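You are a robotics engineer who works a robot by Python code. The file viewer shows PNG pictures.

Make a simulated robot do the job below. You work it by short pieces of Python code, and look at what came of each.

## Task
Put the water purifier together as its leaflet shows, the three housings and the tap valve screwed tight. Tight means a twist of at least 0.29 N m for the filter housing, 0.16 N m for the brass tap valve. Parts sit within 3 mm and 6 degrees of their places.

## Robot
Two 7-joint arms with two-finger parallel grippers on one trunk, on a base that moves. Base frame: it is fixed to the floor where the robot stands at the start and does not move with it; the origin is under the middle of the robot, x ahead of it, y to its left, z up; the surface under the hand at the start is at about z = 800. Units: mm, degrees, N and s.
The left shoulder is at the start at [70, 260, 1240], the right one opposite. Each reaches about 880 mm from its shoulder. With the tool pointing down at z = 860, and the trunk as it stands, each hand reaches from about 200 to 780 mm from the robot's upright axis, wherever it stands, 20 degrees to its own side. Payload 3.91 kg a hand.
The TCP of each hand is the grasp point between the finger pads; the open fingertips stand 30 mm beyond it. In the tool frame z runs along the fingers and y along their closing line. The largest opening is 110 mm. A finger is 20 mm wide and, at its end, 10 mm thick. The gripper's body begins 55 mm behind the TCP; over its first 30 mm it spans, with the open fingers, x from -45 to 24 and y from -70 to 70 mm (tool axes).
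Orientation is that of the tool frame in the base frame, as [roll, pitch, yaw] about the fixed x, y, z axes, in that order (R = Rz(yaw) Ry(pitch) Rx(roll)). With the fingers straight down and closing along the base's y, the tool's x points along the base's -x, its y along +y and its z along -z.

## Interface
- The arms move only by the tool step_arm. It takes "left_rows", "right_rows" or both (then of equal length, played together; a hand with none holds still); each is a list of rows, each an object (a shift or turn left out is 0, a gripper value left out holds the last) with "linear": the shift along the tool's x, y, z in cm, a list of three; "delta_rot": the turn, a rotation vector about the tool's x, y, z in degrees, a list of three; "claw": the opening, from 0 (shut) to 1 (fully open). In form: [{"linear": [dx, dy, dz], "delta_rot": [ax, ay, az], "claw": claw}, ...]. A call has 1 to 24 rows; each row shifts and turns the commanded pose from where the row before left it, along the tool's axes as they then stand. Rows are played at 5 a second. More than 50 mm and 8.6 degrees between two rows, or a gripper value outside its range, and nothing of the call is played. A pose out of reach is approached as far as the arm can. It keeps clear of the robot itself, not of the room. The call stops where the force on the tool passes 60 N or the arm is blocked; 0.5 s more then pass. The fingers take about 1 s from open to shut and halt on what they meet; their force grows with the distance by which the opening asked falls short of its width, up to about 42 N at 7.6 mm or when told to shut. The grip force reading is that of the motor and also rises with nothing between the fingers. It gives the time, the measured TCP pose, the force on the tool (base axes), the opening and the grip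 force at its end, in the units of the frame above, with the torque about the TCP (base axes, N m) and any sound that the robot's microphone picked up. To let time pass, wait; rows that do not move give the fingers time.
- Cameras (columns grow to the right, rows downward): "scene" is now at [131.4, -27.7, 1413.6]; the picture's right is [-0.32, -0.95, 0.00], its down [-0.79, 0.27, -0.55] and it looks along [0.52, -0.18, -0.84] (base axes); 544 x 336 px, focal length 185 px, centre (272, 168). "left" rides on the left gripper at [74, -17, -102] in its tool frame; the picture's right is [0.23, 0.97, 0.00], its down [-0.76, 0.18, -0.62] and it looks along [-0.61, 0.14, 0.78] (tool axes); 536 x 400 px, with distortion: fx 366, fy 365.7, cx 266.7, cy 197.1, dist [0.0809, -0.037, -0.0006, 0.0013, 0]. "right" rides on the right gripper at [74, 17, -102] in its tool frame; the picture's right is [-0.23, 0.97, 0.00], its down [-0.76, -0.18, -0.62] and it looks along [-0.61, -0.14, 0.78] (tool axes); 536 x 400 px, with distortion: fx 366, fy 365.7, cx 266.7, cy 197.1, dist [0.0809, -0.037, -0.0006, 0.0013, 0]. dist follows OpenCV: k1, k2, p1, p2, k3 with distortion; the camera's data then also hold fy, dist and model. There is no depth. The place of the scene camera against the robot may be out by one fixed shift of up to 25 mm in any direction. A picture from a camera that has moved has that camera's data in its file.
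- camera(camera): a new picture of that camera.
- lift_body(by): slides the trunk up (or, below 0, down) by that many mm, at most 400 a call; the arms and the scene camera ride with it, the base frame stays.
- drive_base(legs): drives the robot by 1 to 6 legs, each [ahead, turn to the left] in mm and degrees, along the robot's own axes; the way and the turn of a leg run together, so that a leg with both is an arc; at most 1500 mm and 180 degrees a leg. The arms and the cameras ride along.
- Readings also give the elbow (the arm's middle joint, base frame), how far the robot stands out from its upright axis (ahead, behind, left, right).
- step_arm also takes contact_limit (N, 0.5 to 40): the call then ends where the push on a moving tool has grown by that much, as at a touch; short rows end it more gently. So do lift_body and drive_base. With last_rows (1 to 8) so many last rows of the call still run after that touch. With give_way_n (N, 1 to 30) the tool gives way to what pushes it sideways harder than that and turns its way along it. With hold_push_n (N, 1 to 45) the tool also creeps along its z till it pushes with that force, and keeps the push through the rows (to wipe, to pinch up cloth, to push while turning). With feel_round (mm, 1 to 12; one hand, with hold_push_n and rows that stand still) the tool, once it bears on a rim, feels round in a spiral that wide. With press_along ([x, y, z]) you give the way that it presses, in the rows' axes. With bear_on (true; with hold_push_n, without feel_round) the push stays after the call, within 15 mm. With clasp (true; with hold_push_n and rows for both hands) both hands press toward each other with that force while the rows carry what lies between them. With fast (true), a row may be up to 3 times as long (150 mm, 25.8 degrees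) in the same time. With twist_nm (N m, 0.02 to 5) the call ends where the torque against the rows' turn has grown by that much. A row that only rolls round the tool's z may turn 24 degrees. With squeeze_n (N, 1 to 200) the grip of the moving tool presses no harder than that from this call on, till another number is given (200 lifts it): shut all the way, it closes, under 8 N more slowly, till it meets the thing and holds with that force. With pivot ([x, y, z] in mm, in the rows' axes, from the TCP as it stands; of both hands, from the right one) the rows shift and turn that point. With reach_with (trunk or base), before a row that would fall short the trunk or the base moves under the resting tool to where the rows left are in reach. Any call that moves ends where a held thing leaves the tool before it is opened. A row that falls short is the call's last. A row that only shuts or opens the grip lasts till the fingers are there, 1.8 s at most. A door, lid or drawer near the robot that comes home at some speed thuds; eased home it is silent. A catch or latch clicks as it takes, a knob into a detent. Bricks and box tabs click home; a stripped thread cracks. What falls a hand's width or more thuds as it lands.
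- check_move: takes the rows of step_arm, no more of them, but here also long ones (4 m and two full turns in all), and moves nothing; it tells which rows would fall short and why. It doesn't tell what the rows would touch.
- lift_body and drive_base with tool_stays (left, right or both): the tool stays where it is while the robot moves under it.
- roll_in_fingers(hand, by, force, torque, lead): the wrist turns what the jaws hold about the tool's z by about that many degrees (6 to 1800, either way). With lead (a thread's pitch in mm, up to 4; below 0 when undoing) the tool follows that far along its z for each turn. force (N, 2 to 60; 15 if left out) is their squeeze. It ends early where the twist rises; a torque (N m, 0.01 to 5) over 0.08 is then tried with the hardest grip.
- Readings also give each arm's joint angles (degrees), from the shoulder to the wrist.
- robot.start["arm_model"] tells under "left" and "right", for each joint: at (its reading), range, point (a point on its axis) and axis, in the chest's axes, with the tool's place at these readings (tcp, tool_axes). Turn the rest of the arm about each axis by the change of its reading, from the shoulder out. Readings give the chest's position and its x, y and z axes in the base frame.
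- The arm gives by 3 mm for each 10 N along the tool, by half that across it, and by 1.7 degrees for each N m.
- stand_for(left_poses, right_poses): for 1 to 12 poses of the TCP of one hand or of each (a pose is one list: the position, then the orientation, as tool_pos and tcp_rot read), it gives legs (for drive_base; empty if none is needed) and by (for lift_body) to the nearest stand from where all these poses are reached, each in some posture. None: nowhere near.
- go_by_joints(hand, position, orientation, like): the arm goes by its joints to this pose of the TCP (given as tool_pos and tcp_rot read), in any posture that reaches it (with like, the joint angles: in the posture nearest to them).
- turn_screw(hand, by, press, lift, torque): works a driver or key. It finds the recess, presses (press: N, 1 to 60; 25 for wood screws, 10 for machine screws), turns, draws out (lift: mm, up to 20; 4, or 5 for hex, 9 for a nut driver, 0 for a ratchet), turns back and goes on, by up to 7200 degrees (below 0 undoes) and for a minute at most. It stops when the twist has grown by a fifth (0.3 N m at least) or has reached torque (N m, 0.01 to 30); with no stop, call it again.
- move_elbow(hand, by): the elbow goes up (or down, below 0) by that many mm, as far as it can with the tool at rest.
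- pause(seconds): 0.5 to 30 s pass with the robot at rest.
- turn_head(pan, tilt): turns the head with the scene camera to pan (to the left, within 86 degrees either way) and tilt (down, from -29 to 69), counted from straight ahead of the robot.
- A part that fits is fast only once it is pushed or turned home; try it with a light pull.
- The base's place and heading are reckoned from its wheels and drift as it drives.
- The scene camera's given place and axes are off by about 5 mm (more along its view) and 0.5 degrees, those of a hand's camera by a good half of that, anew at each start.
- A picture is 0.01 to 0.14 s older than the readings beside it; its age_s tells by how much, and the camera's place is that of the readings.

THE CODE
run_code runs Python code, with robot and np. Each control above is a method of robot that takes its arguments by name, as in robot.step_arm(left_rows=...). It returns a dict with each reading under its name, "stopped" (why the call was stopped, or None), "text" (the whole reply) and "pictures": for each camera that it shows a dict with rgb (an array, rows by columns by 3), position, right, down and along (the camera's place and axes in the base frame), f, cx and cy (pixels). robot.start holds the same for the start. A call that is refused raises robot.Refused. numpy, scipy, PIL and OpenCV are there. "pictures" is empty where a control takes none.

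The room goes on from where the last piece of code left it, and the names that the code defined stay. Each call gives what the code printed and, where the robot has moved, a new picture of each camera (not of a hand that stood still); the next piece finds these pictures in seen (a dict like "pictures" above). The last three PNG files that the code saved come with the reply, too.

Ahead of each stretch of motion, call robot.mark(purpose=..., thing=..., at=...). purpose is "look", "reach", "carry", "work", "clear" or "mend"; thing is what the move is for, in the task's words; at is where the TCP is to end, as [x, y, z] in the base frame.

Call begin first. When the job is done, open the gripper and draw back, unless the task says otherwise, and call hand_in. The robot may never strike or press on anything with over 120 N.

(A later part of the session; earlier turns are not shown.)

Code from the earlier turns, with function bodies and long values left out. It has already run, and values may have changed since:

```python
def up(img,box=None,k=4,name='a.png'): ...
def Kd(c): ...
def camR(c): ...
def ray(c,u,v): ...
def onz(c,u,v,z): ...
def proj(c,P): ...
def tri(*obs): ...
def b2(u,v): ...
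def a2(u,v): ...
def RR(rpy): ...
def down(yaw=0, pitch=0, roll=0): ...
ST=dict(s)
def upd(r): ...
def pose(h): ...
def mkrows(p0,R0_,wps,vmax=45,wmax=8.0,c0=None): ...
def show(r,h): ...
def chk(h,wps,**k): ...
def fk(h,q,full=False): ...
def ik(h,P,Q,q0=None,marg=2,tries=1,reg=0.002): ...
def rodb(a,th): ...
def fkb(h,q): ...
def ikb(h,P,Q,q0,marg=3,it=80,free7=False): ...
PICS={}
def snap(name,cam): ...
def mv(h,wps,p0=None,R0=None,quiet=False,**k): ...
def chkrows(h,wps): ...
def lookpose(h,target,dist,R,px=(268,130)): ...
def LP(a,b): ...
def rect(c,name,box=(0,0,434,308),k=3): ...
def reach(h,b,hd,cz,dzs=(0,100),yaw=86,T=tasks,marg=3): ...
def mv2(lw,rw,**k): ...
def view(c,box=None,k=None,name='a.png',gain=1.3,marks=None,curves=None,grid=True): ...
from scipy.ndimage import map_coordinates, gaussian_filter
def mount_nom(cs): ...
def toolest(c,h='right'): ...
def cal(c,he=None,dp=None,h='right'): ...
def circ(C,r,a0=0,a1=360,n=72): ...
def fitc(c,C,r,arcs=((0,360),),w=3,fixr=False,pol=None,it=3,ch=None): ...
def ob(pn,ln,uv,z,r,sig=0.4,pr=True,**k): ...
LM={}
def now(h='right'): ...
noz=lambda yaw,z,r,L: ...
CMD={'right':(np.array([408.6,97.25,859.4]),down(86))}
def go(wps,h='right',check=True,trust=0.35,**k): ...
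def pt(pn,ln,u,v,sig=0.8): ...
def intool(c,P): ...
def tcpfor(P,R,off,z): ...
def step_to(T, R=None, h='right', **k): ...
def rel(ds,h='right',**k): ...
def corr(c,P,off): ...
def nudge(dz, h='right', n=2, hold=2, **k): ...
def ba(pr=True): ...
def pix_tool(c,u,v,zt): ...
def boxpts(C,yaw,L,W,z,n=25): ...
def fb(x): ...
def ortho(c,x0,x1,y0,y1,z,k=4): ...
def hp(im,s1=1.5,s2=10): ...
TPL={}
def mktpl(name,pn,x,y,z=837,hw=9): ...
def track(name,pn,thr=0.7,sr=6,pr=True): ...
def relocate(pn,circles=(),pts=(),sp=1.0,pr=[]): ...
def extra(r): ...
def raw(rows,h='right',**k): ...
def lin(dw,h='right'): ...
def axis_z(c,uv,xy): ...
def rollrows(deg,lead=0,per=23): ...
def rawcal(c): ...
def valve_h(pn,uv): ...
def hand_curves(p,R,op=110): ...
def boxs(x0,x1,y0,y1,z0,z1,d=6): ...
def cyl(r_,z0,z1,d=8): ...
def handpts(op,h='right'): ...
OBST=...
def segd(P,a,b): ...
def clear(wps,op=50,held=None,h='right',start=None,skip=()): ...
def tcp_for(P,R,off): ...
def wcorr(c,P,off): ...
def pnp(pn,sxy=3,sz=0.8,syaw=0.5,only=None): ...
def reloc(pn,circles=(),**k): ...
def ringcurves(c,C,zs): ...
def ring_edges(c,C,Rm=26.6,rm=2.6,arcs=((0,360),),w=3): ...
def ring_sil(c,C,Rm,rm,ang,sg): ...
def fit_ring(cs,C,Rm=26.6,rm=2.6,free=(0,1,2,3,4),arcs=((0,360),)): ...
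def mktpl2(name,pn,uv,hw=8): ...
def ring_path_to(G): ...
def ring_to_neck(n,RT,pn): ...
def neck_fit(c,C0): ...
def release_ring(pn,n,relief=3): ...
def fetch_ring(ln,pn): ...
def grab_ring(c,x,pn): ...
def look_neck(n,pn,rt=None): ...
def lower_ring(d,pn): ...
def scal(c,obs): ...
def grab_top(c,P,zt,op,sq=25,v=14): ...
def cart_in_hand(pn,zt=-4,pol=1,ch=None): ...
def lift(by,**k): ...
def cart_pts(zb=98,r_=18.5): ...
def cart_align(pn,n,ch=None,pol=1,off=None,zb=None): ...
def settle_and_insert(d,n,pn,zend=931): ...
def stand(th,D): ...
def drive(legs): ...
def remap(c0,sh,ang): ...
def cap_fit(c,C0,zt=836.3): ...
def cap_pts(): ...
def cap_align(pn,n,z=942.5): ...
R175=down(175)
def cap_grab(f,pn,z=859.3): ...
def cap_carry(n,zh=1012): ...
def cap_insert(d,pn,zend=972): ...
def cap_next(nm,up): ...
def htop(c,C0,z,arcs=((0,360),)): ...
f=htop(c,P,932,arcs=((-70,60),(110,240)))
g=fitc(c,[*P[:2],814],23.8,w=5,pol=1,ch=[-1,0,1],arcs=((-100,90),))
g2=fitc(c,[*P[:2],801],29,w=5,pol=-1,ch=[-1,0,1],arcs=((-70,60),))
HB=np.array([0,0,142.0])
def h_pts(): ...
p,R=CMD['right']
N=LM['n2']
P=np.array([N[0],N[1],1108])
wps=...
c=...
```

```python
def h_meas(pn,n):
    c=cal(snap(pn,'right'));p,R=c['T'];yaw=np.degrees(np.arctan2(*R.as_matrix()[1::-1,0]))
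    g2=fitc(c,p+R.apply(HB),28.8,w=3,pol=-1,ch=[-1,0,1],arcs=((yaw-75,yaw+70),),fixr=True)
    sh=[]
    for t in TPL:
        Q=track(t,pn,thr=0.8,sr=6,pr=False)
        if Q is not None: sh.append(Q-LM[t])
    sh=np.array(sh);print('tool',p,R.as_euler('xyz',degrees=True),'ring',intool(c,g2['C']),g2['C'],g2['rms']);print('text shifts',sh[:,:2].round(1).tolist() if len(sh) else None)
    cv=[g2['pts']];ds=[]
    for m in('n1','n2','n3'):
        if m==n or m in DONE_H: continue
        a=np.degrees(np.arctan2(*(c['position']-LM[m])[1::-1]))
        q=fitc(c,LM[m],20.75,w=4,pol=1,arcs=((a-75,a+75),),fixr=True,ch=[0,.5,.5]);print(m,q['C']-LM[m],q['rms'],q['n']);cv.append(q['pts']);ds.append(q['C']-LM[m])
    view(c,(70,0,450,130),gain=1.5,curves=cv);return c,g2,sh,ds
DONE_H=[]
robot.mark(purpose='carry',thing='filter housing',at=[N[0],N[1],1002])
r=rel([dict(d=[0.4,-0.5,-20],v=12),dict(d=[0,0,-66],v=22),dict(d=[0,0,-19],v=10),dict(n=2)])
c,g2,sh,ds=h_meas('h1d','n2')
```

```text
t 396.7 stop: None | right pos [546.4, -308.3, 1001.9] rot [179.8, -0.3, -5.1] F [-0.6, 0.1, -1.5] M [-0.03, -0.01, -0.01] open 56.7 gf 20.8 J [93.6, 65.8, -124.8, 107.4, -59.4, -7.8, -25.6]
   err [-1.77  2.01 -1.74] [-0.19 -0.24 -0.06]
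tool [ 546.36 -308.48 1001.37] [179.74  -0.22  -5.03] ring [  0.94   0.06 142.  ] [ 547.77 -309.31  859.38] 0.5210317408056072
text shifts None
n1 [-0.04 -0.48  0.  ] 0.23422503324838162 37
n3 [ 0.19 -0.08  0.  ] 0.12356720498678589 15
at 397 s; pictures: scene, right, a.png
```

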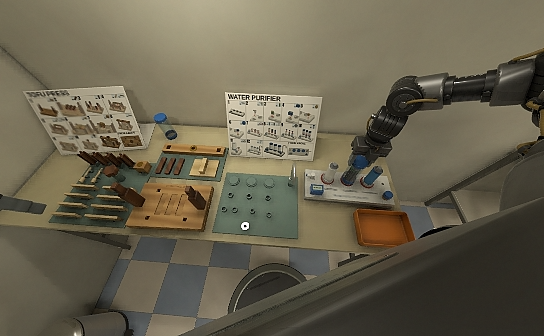

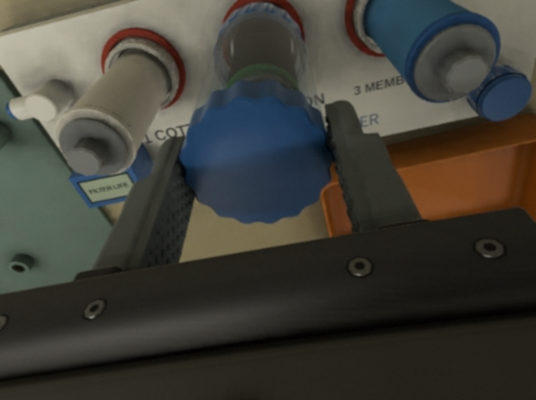

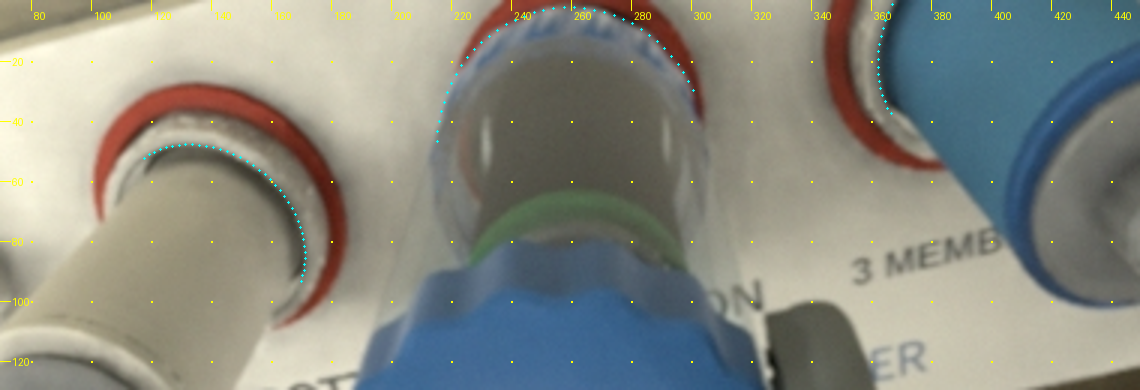

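```python
HB=np.array([0.4,0,142.0])
robot.mark(purpose='carry',thing='filter housing',at=[548,-310,1000])
r=rel([dict(d=[0.5,-0.8,-1],n=1),dict(n=2)],trust=0)
c,g2,sh,ds=h_meas('h1e','n2');p,R=c['T'];print('d',LM['n2']+np.mean(ds,0)-(p+R.apply(HB)))
```

```text
t 397.4 stop: None | right pos [547.5, -308.6, 1000.7] rot [179.8, -0.3, -5.1] F [0.7, 0.2, -1.7] M [0.0, 0.02, 0.01] open 56.7 gf 20.8 J [93.4, 65.8, -124.8, 106.9, -59.2, -7.7, -25.9]
   err [-0.35  1.81 -1.18] [-0.13 -0.15 -0.06]
tool [ 547.66 -308.78 1000.33] [179.73  -0.21  -5.05] ring [  0.88   0.26 142.  ] [ 548.96 -309.82  858.33] 0.3695920371189763
text shifts None
n1 [0.1  0.49 0.  ] 0.1293963921841781 36
n3 [0.37 0.7  0.  ] 0.11638531133660096 16
d [-0.32 -0.09 -3.83]
at 397 s; pictures: scene, a.png
```

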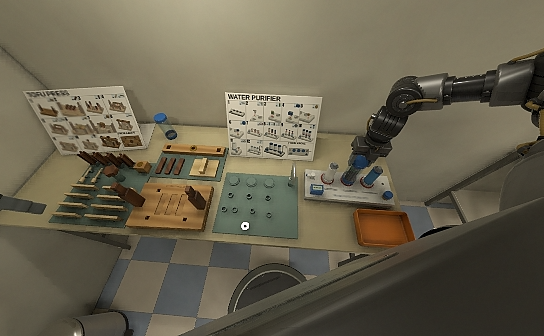

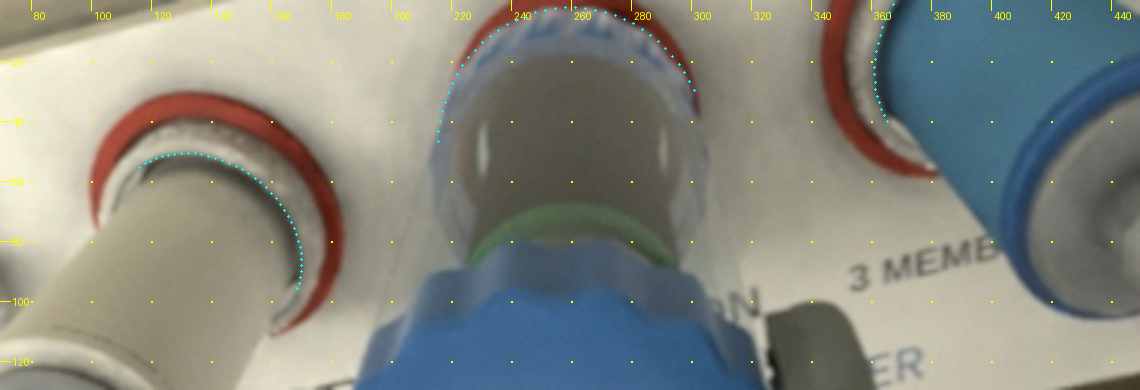

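```python
robot.mark(purpose='work',thing='filter housing',at=[548,-310,990])
r=rel([dict(d=[-0.3,0,-2],n=1),dict(d=[0,0,-17],v=2)],contact_limit=5,trust=0)
c,g2,sh,ds=h_meas('h1f','n2');p,R=c['T'];print('d',LM['n2']+np.mean(ds,0)-(p+R.apply(HB)))
```

```text
t 398.8 stop: stopped in row 5 (right hand): the force on the tool changed by as much as was asked; the commanded pose now lies on the row's line, as far along as the tool got | right pos [549.8, -308.0, 996.6] rot [179.9, -0.3, -5.1] F [0.5, -0.5, 1.5] M [0.03, -0.01, -0.05] open 56.7 gf 21.3 J [92.7, 65.7, -124.7, 106.3, -58.6, -7.8, -26.5]
    ["stopped in row 5 (right hand): the force on the tool changed by as much as was asked; the commanded pose now lies on the row's line, as far along as the tool got"]
tool [ 549.14 -310.06  996.57] [179.82  -0.24  -5.05] ring [ -0.03   0.09 142.  ] [ 549.67 -310.64  854.57] 0.2631051875073642
text shifts None
n1 [0.93 0.37 0.  ] 0.22709709470782272 37
n3 [1.42 0.31 0.  ] 0.14308037433146947 17
d [-0.97  0.74 -0.07]
at 399 s; pictures: scene, right, a.png
```

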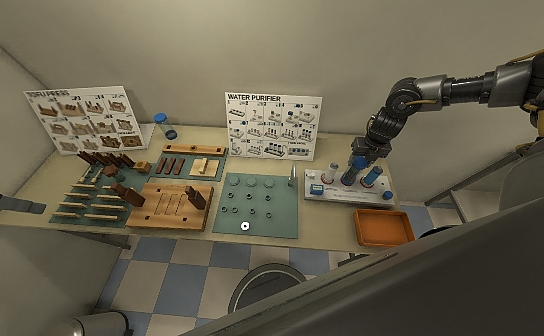

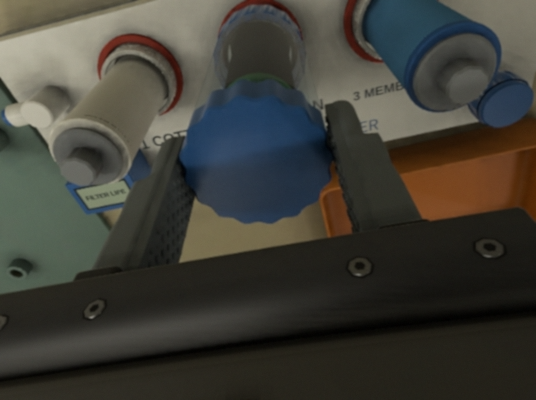

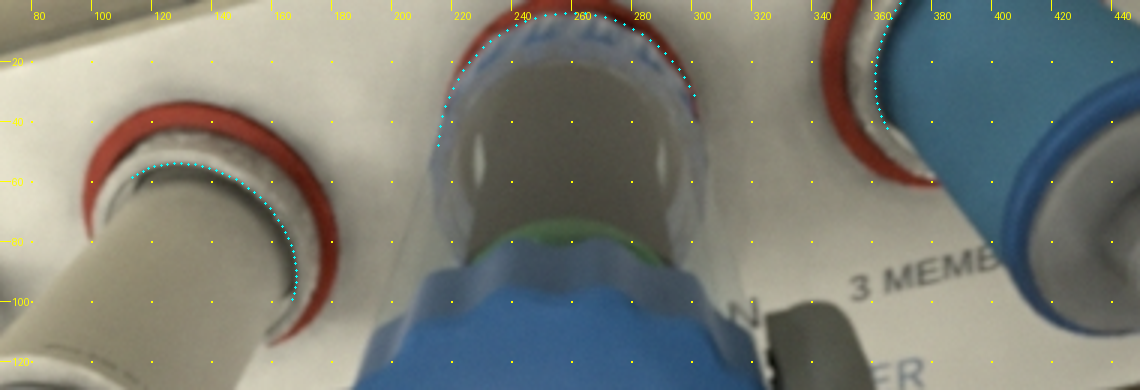

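```python
robot.mark(purpose='work',thing='filter housing',at=[548.5,-310,994])
r=raw(rollrows(184,0),hold_push_n=4,twist_nm=0.12)
print(r['text'][-600:])
c=cal(snap('h1g','right'));print(c['T'][0]);view(c,gain=1.4)
```

```text
t 401.1 stop: None | right pos [550.7, -310.3, 995.7] rot [179.8, -0.1, 170.8] F [3.6, -1.3, 3.0] M [0.16, -0.05, 0.05] open 56.7 gf 20.9 J [76.9, 68.3, -101.5, 104.6, -68.0, -10.5, 154.3]
    ["right joints allow a turn about the tool's z of: [20.0, -330.0]"]

right_tcp_rot: [179.8, -0.1, 170.8]
right_wrist_force: [3.6, -1.3, 3.0]
right_moment: [0.16, -0.05, 0.05]
right_opening: 56.7
right_gripper_force: 20.9
right_joint angles: [76.9, 68.3, -101.5, 104.6, -68.0, -10.5, 154.3]
right_elbow: [426.4, -488.2, 1352.1]
right joints allow a turn about the tool's z of: [20.0, -330.0]
trunk travel left (down, up): [-907.0, 33.0]
robot x, y, heading: [0.5, -5.0, 20.3]
stands out: [479.0, 284.0, 674.0, 673.0]
chest position: [1.3, -5.0, 1395.7]
chest axes: [[0.9381, 0.3465, -0.0006], [-0.3465, 0.9381, 0.0002], [0.0006, 0.0, 1.0]]
head pan, tilt: [-18.8, 56.9]
[ 550.7  -310.17  995.44]
at 401 s; pictures: scene, right, a.png
```

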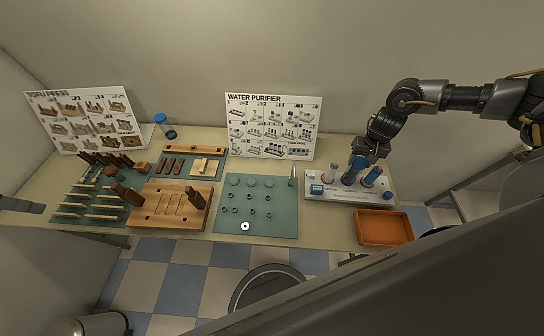

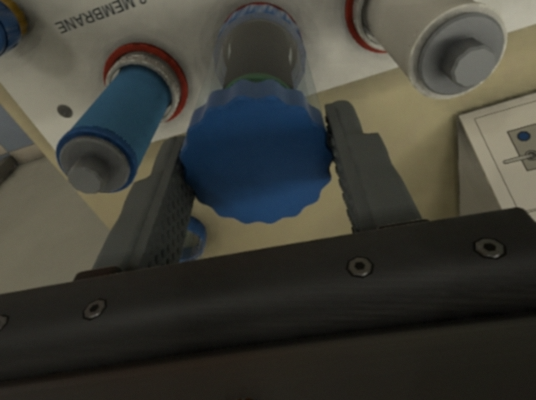

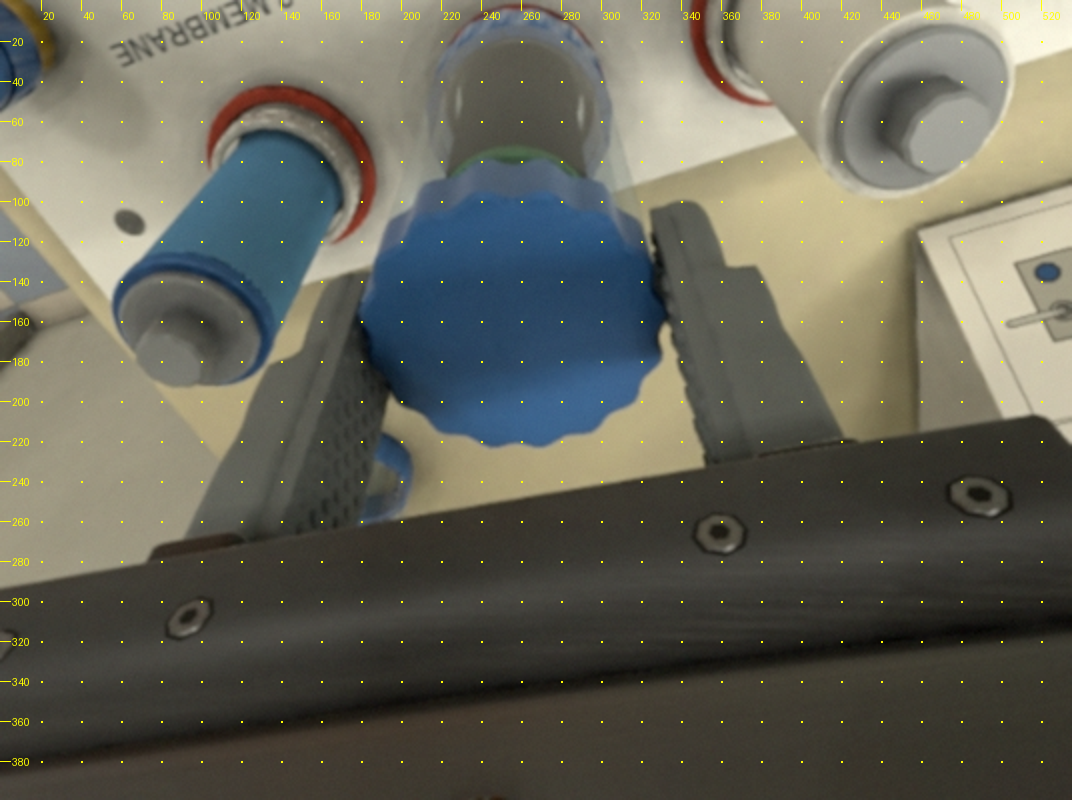

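```python
def h_rel(pn,n):
    # pose of the tool against the plate from the free necks and caps, then the housing's top in that frame
    c0=PICS[pn];c0['dp']=np.zeros(6);c=cal(c0);p,R=c['T'];yaw=np.degrees(np.arctan2(*R.as_matrix()[1::-1,0]))
    cv=[]
    for m in('n1','n2','n3'):
        if m==n or m in DONE_H: continue
        uv=proj(c,LM[m])[0]
        a=np.degrees(np.arctan2(*(c['position']-LM[m])[1::-1]))
        q=fitc(c,LM[m],20.75,w=4,pol=1,arcs=((a-75,a+75),),fixr=True,ch=[0,.5,.5]);print(m,q['C']-LM[m],round(q['rms'],2),q['n']);cv.append(q['pts'])
    f=htop(c,p,p[2]-11.4,arcs=((yaw-65,yaw+65),(yaw+115,yaw+245)));print('top',intool(c,f['C']),f['r'],'tool',p)
    return c,cv
c,cv=h_rel('h1f','n2');c,cv=h_rel('h1g','n2')
```

```text
n1 [0.93 0.37 0.  ] 0.23 37
n3 [1.42 0.31 0.  ] 0.14 17
top [-0.03  0.3  11.4 ] 28.073610393608845 tool [ 549.14 -310.06  996.57]
n1 [ 3.39 -0.49  0.  ] 0.13 14
n3 [ 3.12 -0.29  0.  ] 0.12 36
top [ 0.25  0.02 11.4 ] 28.10714571296551 tool [ 550.7  -310.17  995.44]
at 401 s; pictures: none, as the robot has not moved
```

```python
def stroke(lead=3,deg=None,sq=6,tw=0.12,op=67,dz=0,dxy=(0,0)):
    j=ST['right_joint angles'][6];back=j+163
    deg=deg or 326
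    rows=[{'claw':op/110}]+rollrows(-back,0)
    if dz or any(dxy): rows[1]['linear']=lin([dxy[0],dxy[1],dz])
    rows+=[{'claw':0}]
    r=raw(rows,squeeze_n=sq)
    if r['stopped']: return r
    j=ST['right_joint angles'][6]
    r=raw(rollrows(min(deg,163-j),lead),twist_nm=tw)
    return r
robot.mark(purpose='work',thing='filter housing',at=[550,-310,992])
r=stroke(lead=3,dz=0.8,dxy=(0.4,0))
snap('h1h','right');c,cv=h_rel('h1h','n2');view(c,gain=1.4,curves=cv)
```

```text
t 406.4 stop: None | right pos [549.3, -309.6, 993.2] rot [-179.7, 0.1, 128.4] F [0.2, 0.2, 0.3] M [0.02, -0.01, -0.04] open 56.9 gf 5.4 J [92.1, 65.5, -124.1, 105.8, -58.9, -7.5, -160.2]
    ["right joints allow a turn about the tool's z of: [330.0, -10.0]"]
t 409.8 stop: None | right pos [549.6, -310.1, 992.0] rot [-179.5, 0.0, 164.7] F [1.9, -2.8, 1.3] M [0.02, -0.02, 0.01] open 56.9 gf 5.7 J [75.8, 67.8, -100.8, 104.3, -68.3, -11.1, 160.6]
    ["right joints allow a turn about the tool's z of: [10.0, -340.0]"]
n1 [ 3.6  -0.56  0.  ] 0.18 10
n3 [ 3.22 -0.27  0.  ] 0.23 36
top [-1.4  -0.33 11.4 ] 28.31697092203079 tool [ 550.17 -309.7   992.  ]
at 410 s; pictures: scene, right, a.png
```

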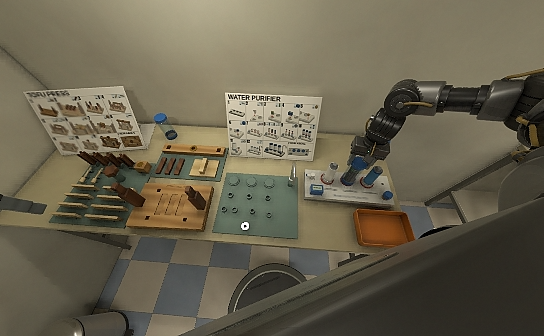

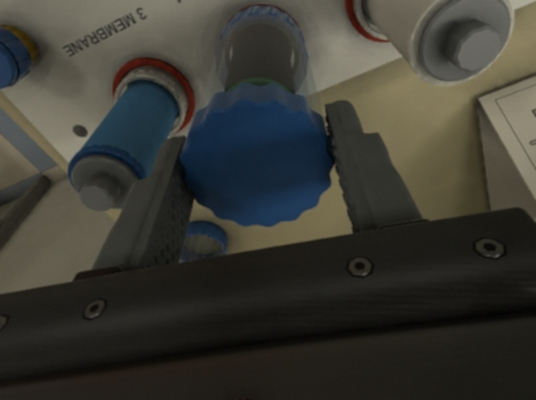

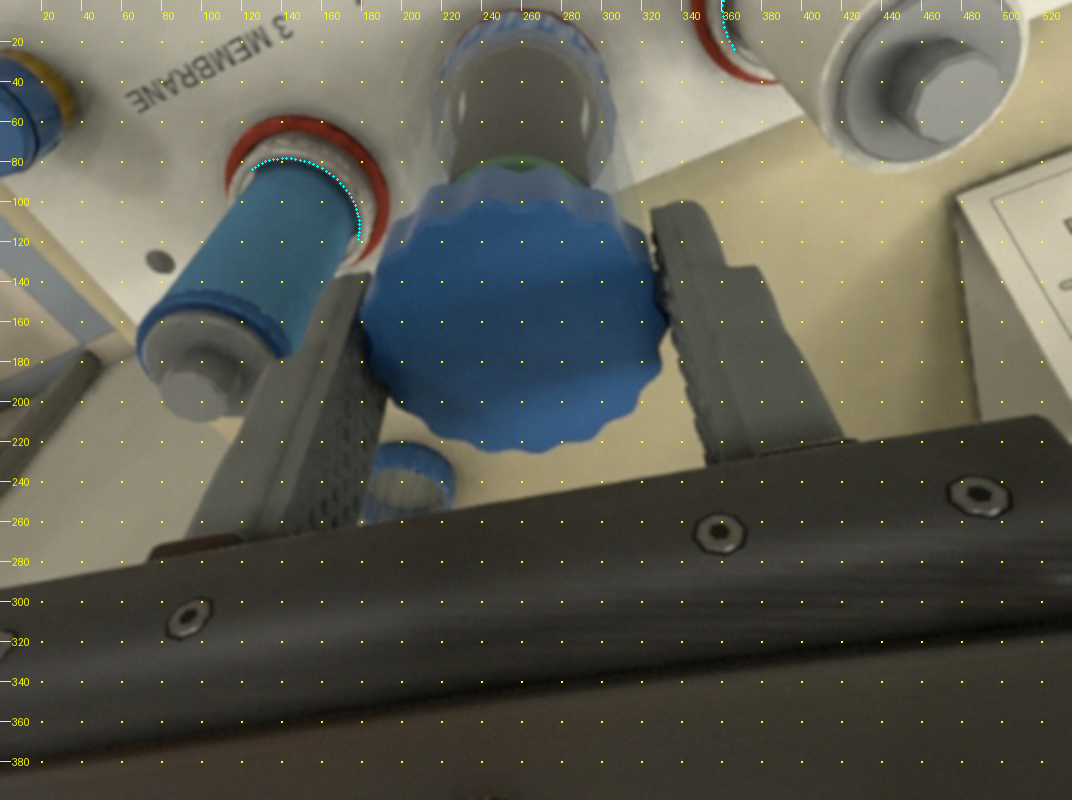

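```python
r=stroke(lead=2.8,dz=0.5,dxy=(0.5,-0.4))
snap('h1i','right');c,cv=h_rel('h1i','n2');view(c,(100,0,420,240),gain=1.4,curves=cv)
```

```text
t 415.3 stop: None | right pos [549.9, -310.4, 992.2] rot [-179.8, 0.3, 128.5] F [-1.4, 0.5, -0.3] M [-0.03, -0.03, 0.01] open 57.0 gf 4.6 J [91.3, 65.2, -124.4, 105.1, -57.9, -7.8, -160.6]
    ["right joints allow a turn about the tool's z of: [330.0, -10.0]"]
t 418.8 stop: None | right pos [550.0, -310.8, 989.3] rot [-179.8, 0.1, 164.6] F [-2.7, 1.1, 0.3] M [0.01, 0.05, 0.05] open 57.1 gf 5.0 J [75.6, 67.8, -100.7, 104.1, -68.1, -11.1, 160.3]
    ["right joints allow a turn about the tool's z of: [10.0, -340.0]"]
n1 [ 3.   -1.57  0.  ] 0.14 10
n3 [ 2.67 -0.71  0.  ] 0.13 35
top [-0.84 -0.79 11.41] 28.3547476557182 tool [ 549.98 -310.77  989.27]
at 419 s; pictures: scene, a.png
```

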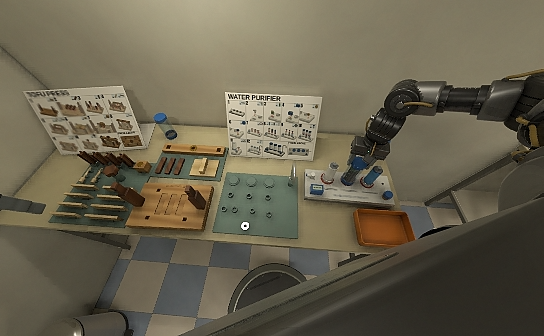

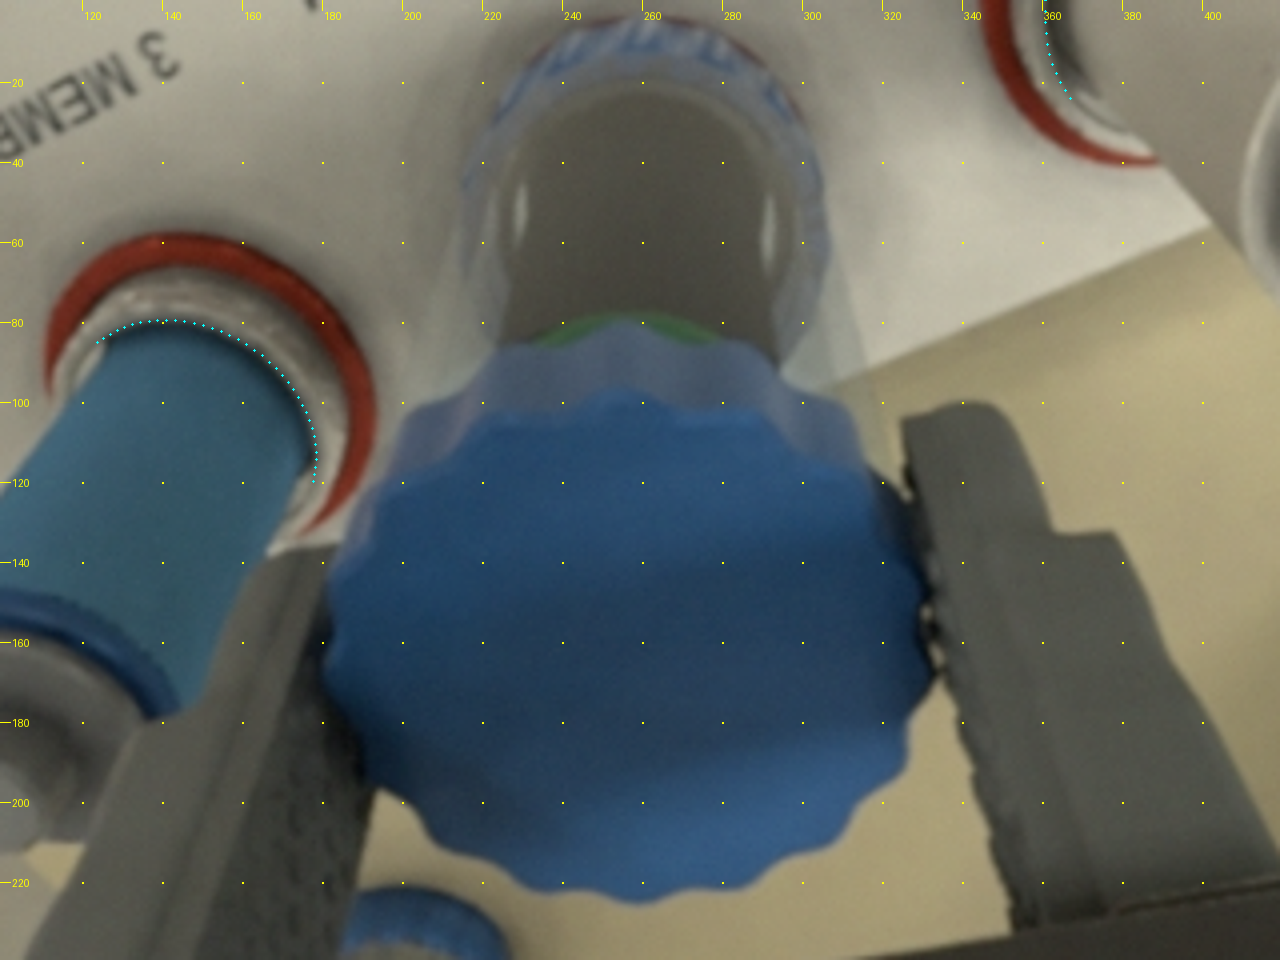

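```python
r=stroke(lead=2.8,dz=0.3,dxy=(-0.4,0))
snap('h1j','right');c,cv=h_rel('h1j','n2')
if not r['stopped'] and abs(r['right_moment'][2])<0.09:
    r=stroke(lead=2.8,dz=0.0)
    snap('h1k','right');c,cv=h_rel('h1k','n2')
view(c,(100,0,420,240),gain=1.4,curves=cv)
```

```text
t 424.2 stop: None | right pos [549.2, -309.4, 988.5] rot [179.9, 0.2, 128.4] F [-2.1, 0.6, 0.2] M [0.03, -0.09, -0.03] open 57.1 gf 8.5 J [90.4, 65.5, -123.2, 105.1, -58.1, -8.1, -160.8]
    ["right joints allow a turn about the tool's z of: [330.0, -10.0]"]
t 427.4 stop: stopped in row 14 (right hand): the torque grew by the amount asked; the commanded pose is now the measured one | right pos [550.2, -311.2, 987.4] rot [-179.7, -0.1, -130.4] F [2.0, 0.1, 0.6] M [-0.01, -0.01, -0.05] open 57.0 gf 3.1 J [76.8, 67.8, -102.7, 104.3, -67.0, -11.1, 95.6]
    ["right joints allow a turn about the tool's z of: [70.0, -270.0]", 'stopped in row 14 (right hand): the torque grew by the amount asked; the commanded pose is now the measured one']
n1 [ 2.49 -0.23  0.  ] 0.21 18
numpy/_core/fromnumeric.py:3860: RuntimeWarning: Mean of empty slice.
  return _methods._mean(a, axis=axis, dtype=dtype,
numpy/_core/_methods.py:144: RuntimeWarning: invalid value encountered in scalar divide
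  ret = ret.dtype.type(ret / rcount)
n3 [0. 0. 0.] nan 0
top [-1.32 -0.28 11.4 ] 28.77797149196282 tool [ 550.17 -310.79  986.93]
at 427 s; pictures: scene, right, a.png
```

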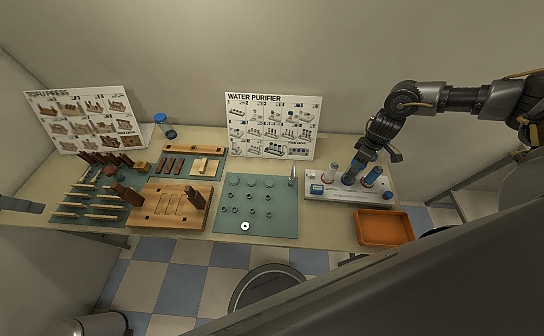

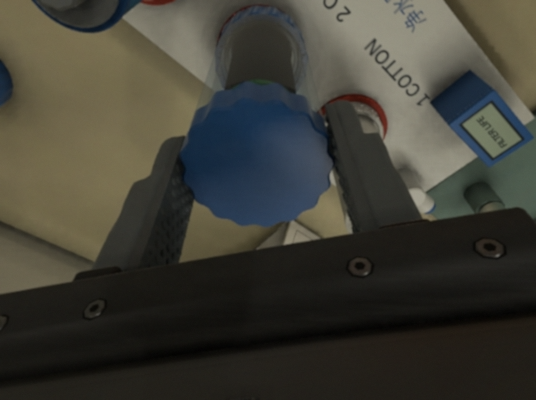

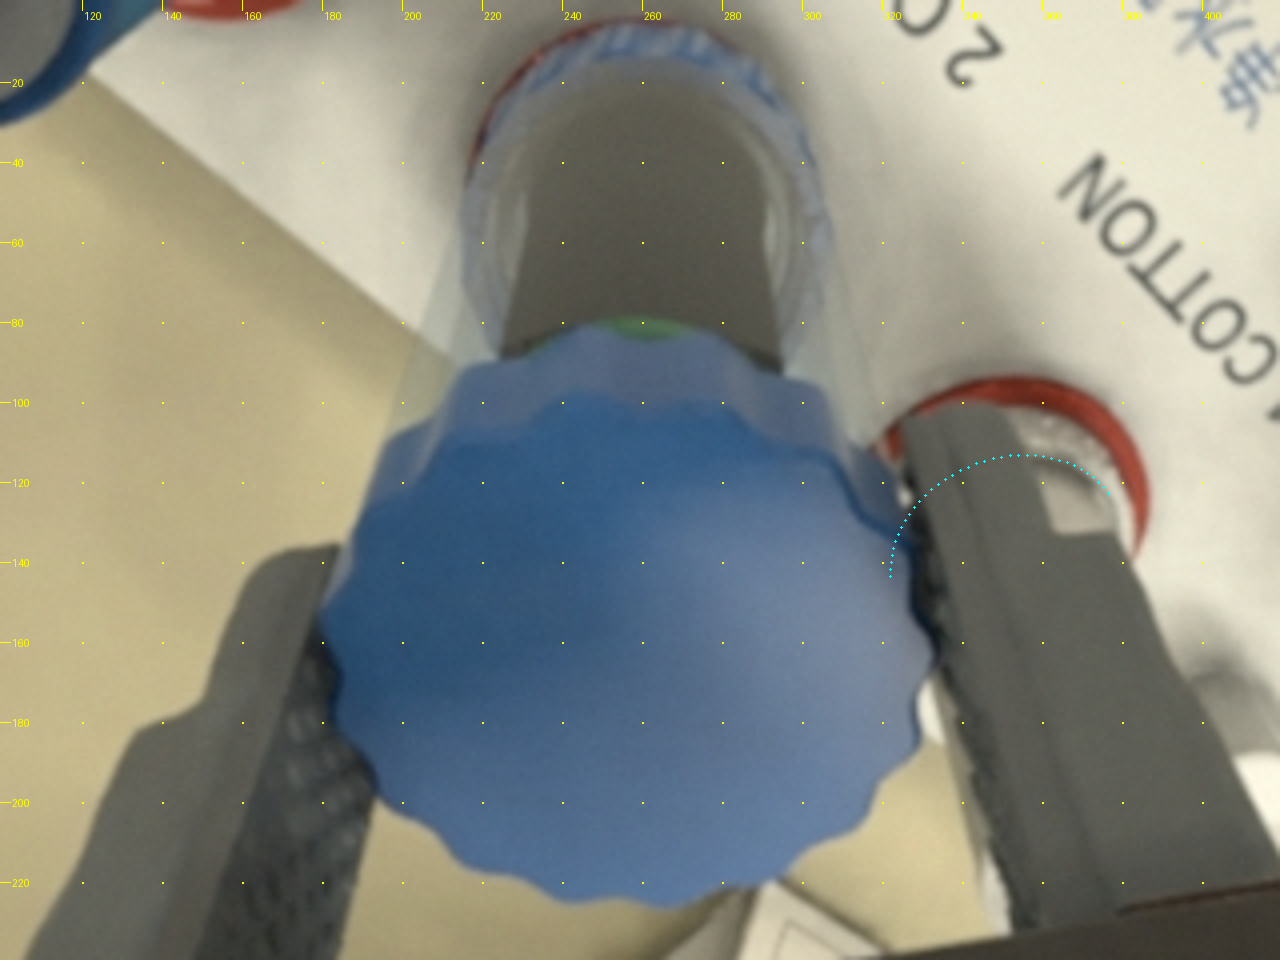

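```python
r=raw([{'claw':0}]+rollrows(60,2.8,per=5),squeeze_n=12,twist_nm=0.25)
print([l for l in r['text'].split('\n') if 'heard' in l or 'torque' in l])
snap('h1k','right');c,cv=h_rel('h1k','n2');view(c,gain=1.4,curves=cv)
```

```text
t 428.8 stop: stopped in row 5 (right hand): the torque grew by the amount asked; the commanded pose is now the measured one | right pos [550.6, -311.1, 987.4] rot [-179.8, -0.1, -140.8] F [1.6, -1.1, 0.5] M [0.05, 0.12, -0.24] open 57.3 gf 11.6 J [75.7, 67.8, -101.1, 104.0, -67.7, -11.1, 105.5]
    ["right joints allow a turn about the tool's z of: [70.0, -280.0]", 'stopped in row 5 (right hand): the torque grew by the amount asked; the commanded pose is now the measured one']
['stopped in row 5 (right hand): the torque grew by the amount asked; the commanded pose is now the measured one']
n1 [2.36 0.06 0.  ] 0.21 21
n3 [-3.4   2.12  0.  ] 0.0 1
top [-1.05 -0.15 11.4 ] 28.555224600668634 tool [ 550.17 -310.11  987.2 ]
at 429 s; pictures: scene, right, a.png
```

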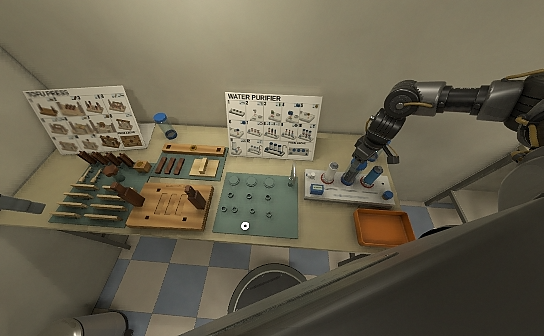

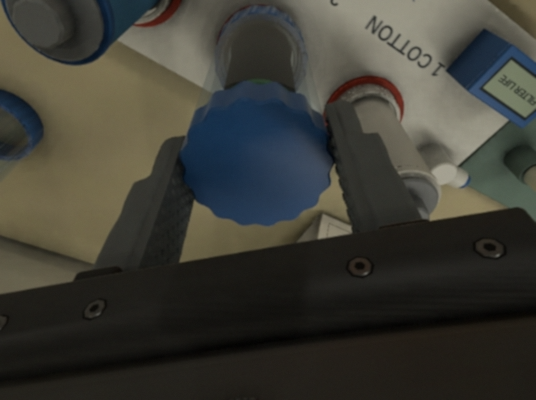

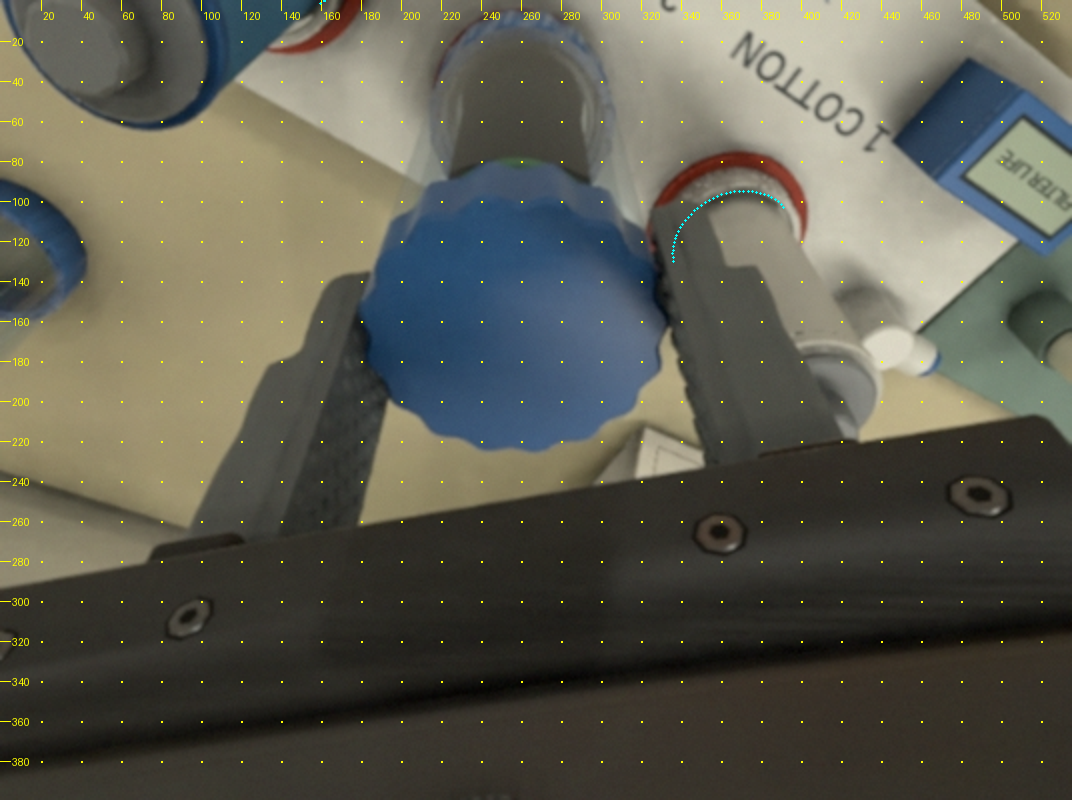

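```python
def tstep(deg,**k):
    r=upd(robot.step_arm(right_rows=rollrows(deg,2.8,per=1.5)+[{},{}],**k))
    print('t',r['time_s'],r['stopped'],'yaw',r['right_tcp_rot'][2],'J7',r['right_joint angles'][6],'F',r.get('right_mean force'),'M',r['right_moment'],'gf',r['right_gripper_force'],r.get('heard'));return r
r=tstep(3,squeeze_n=22)
if r['right_moment'][2]<0.2: r=tstep(3)
c=cal(snap('h1l','right'));view(c,(150,0,400,240),gain=1.5)
```

```text
t 429.6 None yaw -142.6 J7 107.6 F [-0.4, 0.06, 0.38] M [0.33, 0.18, 0.37] gf 20.8 None
at 430 s; pictures: scene, a.png
```

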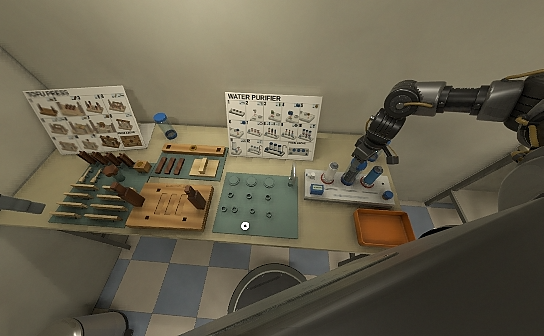

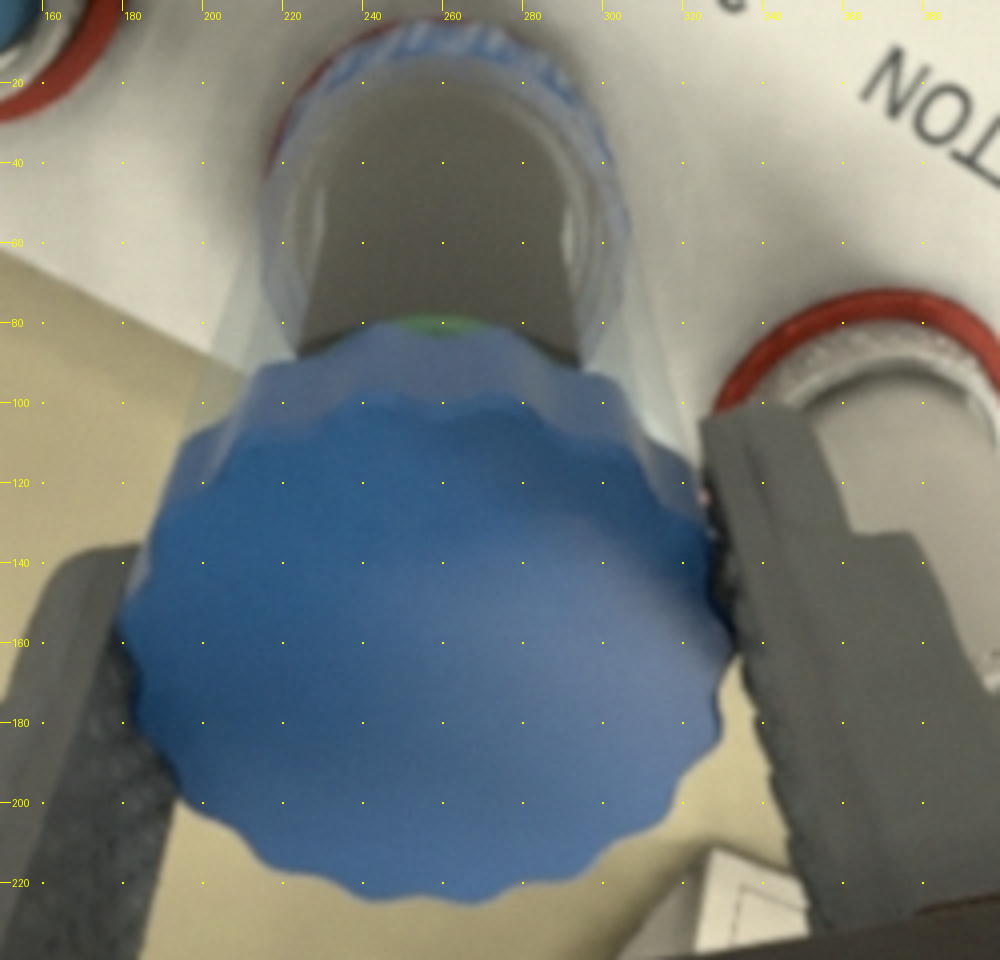

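```python
for i in range(4):
    r=robot.camera(camera='right');print(r.get('right_moment'),r.get('time_s'))
for pn in('h1j','h1k','h1l'):
    print(pn)
    for t in TPL: track(t,pn,thr=0.75,sr=7)
cc=cal(PICS['h1b']);p,R=cc['T']
# thickness of the fluted top
print(axis_z(cc,(254,95.5),(p+R.apply([28.2,0,0]))[:2]),axis_z(cc,(254,81.5),(p+R.apply([28.2,0,0]))[:2]))
```

```text
None None
None None
None None
None None
h1j
h1j u_TT shift [ 3.02 -0.84  0.  ] ncc 0.97
h1j u_N shift [ 2.96 -0.78  0.  ] ncc 0.98
h1k
h1k u_TT shift [ 2.76 -0.05  0.  ] ncc 0.97
h1k u_N shift [ 2.66 -0.01  0.  ] ncc 0.98
h1l
h1l u_TT shift [ 2.8  -0.57  0.  ] ncc 0.97
h1l u_N shift [ 2.78 -0.51  0.  ] ncc 0.96
(np.float64(930.0869746540645), np.float64(5.973890105811816)) (np.float64(918.0012726655489), np.float64(5.7598971085405495))
at 430 s; pictures: none, as the robot has not moved
```

```python
r=tstep(0.5)
```

```text
t 430.3 None yaw -143.2 J7 108.0 F [-0.16, -0.18, 0.34] M [-0.1, -0.21, 0.32] gf 20.6 None
at 430 s; pictures: scene
```

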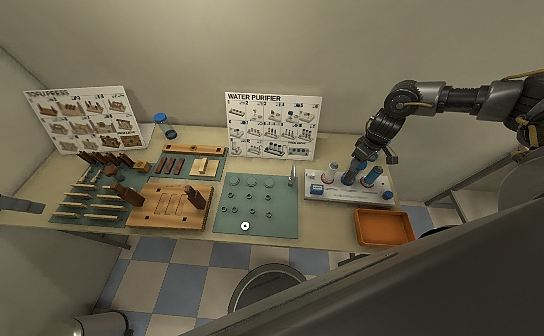

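```python
r=tstep(4)
snap('h1m','right')
def lobes(pn,zt=10.3):
    c=cal(PICS[pn]);p,R=c['T'];f=htop(c,p,p[2]-zt)
    ang=np.radians(np.arange(0,360,1.));img=c['rgb'].astype(float);b=img[...,2]-img[...,0]
    v=0
    for rr in(27.6,28.2,28.8):
        uv=proj(c,f['C']+rr*np.c_[np.cos(ang),np.sin(ang),0*ang]);v=v+map_coordinates(b,[uv[:,1],uv[:,0]],order=1)
    yaw=np.arctan2(*R.as_matrix()[1::-1,0]);w=np.maximum(0,-np.cos(ang-yaw)-0.4)
    z=((v-np.average(v,weights=w))*w*np.exp(16j*ang)).sum();return np.degrees(np.angle(z))/16
for pn in('h1j','h1k','h1l','h1m'):
    print(pn,'lobe phase',lobes(pn),cal(PICS[pn])['T'][1].as_euler('xyz',degrees=True))
    for t in TPL: track(t,pn,thr=0.75,sr=7)
c=cal(PICS['h1m']);view(c,gain=1.5)
```

```text
t 431.4 None yaw -146.3 J7 111.2 F [3.82, -1.36, 3.34] M [0.02, 0.07, 0.68] gf 20.4 None
h1j lobe phase -0.675963536796542 [-179.68   -0.11 -130.3 ]
h1j u_TT shift [ 3.02 -0.84  0.  ] ncc 0.97
h1j u_N shift [ 2.96 -0.78  0.  ] ncc 0.98
h1k lobe phase -9.866583362692753 [-179.84   -0.12 -140.68]
h1k u_TT shift [ 2.76 -0.05  0.  ] ncc 0.97
h1k u_N shift [ 2.66 -0.01  0.  ] ncc 0.98
h1l lobe phase 10.712528721654463 [-179.79   -0.17 -142.53]
h1l u_TT shift [ 2.8  -0.57  0.  ] ncc 0.97
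h1l u_N shift [ 2.78 -0.51  0.  ] ncc 0.96
h1m lobe phase 7.289420243410984 [-179.83   -0.19 -146.28]
h1m u_TT shift [ 2.77 -0.59  0.  ] ncc 0.97
at 431 s; pictures: scene, right, a.png
```

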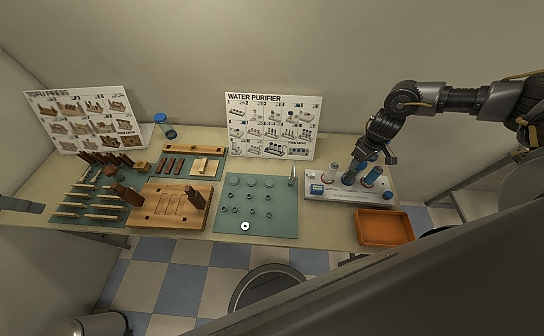

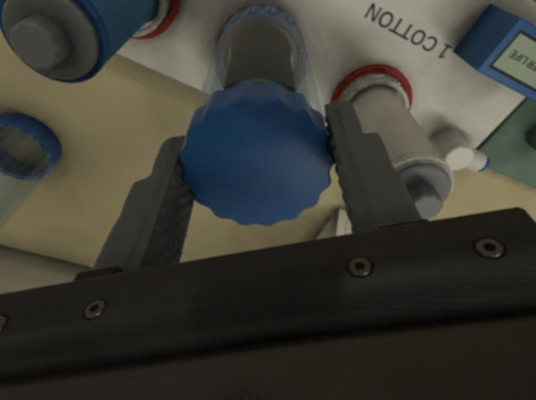

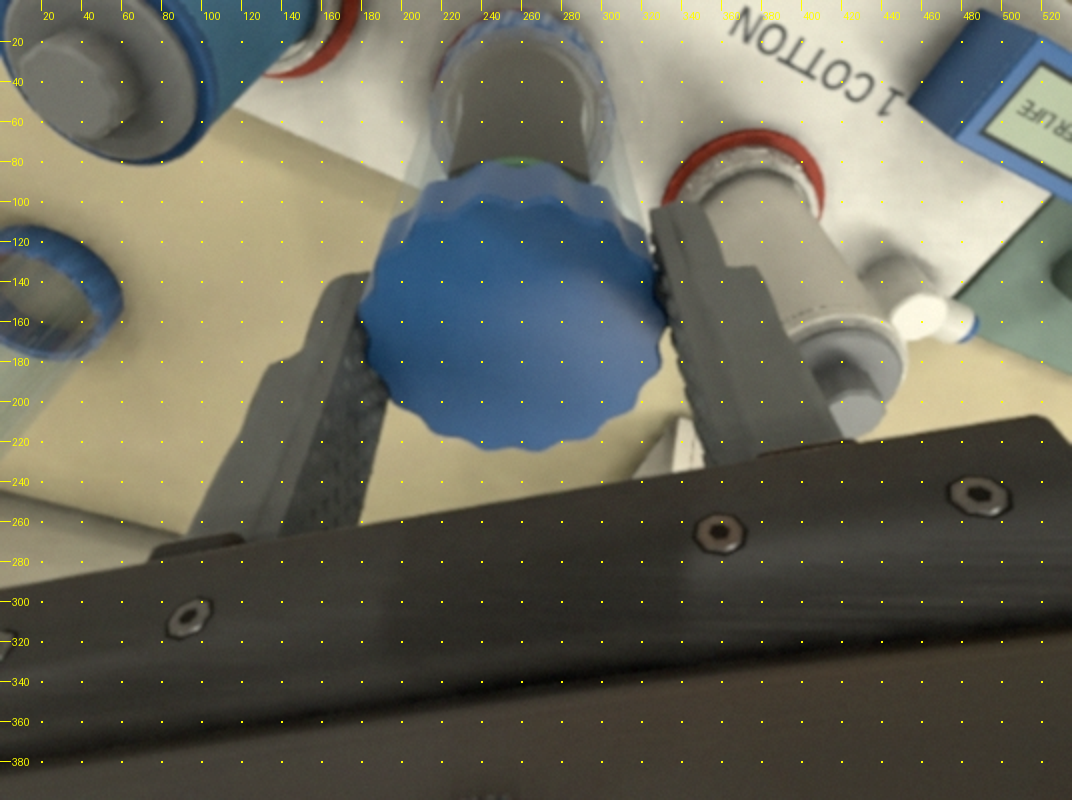

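```python
DONE_H=['n2']
sh=np.array([2.0,-0.3,0])
for k in LM:
    if k[:2] in('u_','n1','n2','n3','c_','ho','t_'): LM[k]=LM[k]+sh
x,y=LM['n2'][:2];OBST['black']=[((x,y,840),(x,y,960),30)]+[((x+a,y+b,965),(x+a,y+b,967),10) for a,b in[(0,0),(19,0),(-19,0),(0,19),(0,-19),(14,14),(-14,14),(14,-14),(-14,-14)]]
CMD['right']=now();p,R=CMD['right']
robot.mark(purpose='clear',thing='filter housing',at=[p[0],p[1],1025])
r=go([dict(n=1,c=76),dict(p=p+[0,0,38],v=20)],trust=0)
P=np.array([711,-475.5,980])
wps=[dict(p=[620,-385,1035],R=down(105)),dict(p=P+[-12,10,30],R=R175),dict(p=P,v=16),dict(n=2)]
if clear(wps,76,skip=('h2',))>3:
    robot.mark(purpose='reach',thing='filter housing',at=list(P))
    go(wps)
    c=cal(snap('h2a','right'));view(c,gain=1.4)
```

```text
t 433.2 stop: None | right pos [549.6, -309.3, 1025.6] rot [-179.8, 0.0, -147.4] F [-0.3, 0.3, 0.9] M [0.01, 0.03, 0.03] open 75.6 gf 0.0 J [79.3, 69.5, -97.8, 107.8, -74.2, -9.1, 115.1]
   err [-0.79  1.01  0.69] [ 0.05 -0.13 -1.1 ]
clear {'black': (9, [574.0, -335.0, 1029.0])}
t 437.8 stop: None | right pos [707.2, -478.8, 980.1] rot [179.9, 0.0, -6.5] F [0.3, 0.0, -0.3] M [-0.04, 0.01, -0.01] open 75.6 gf 0.0 J [79.9, 51.4, -124.6, 33.7, -57.6, 29.9, -70.1]
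   err [-3.94 -3.32  0.08] [-0.07  0.07 -1.36]
at 438 s; pictures: scene, right, a.png
```

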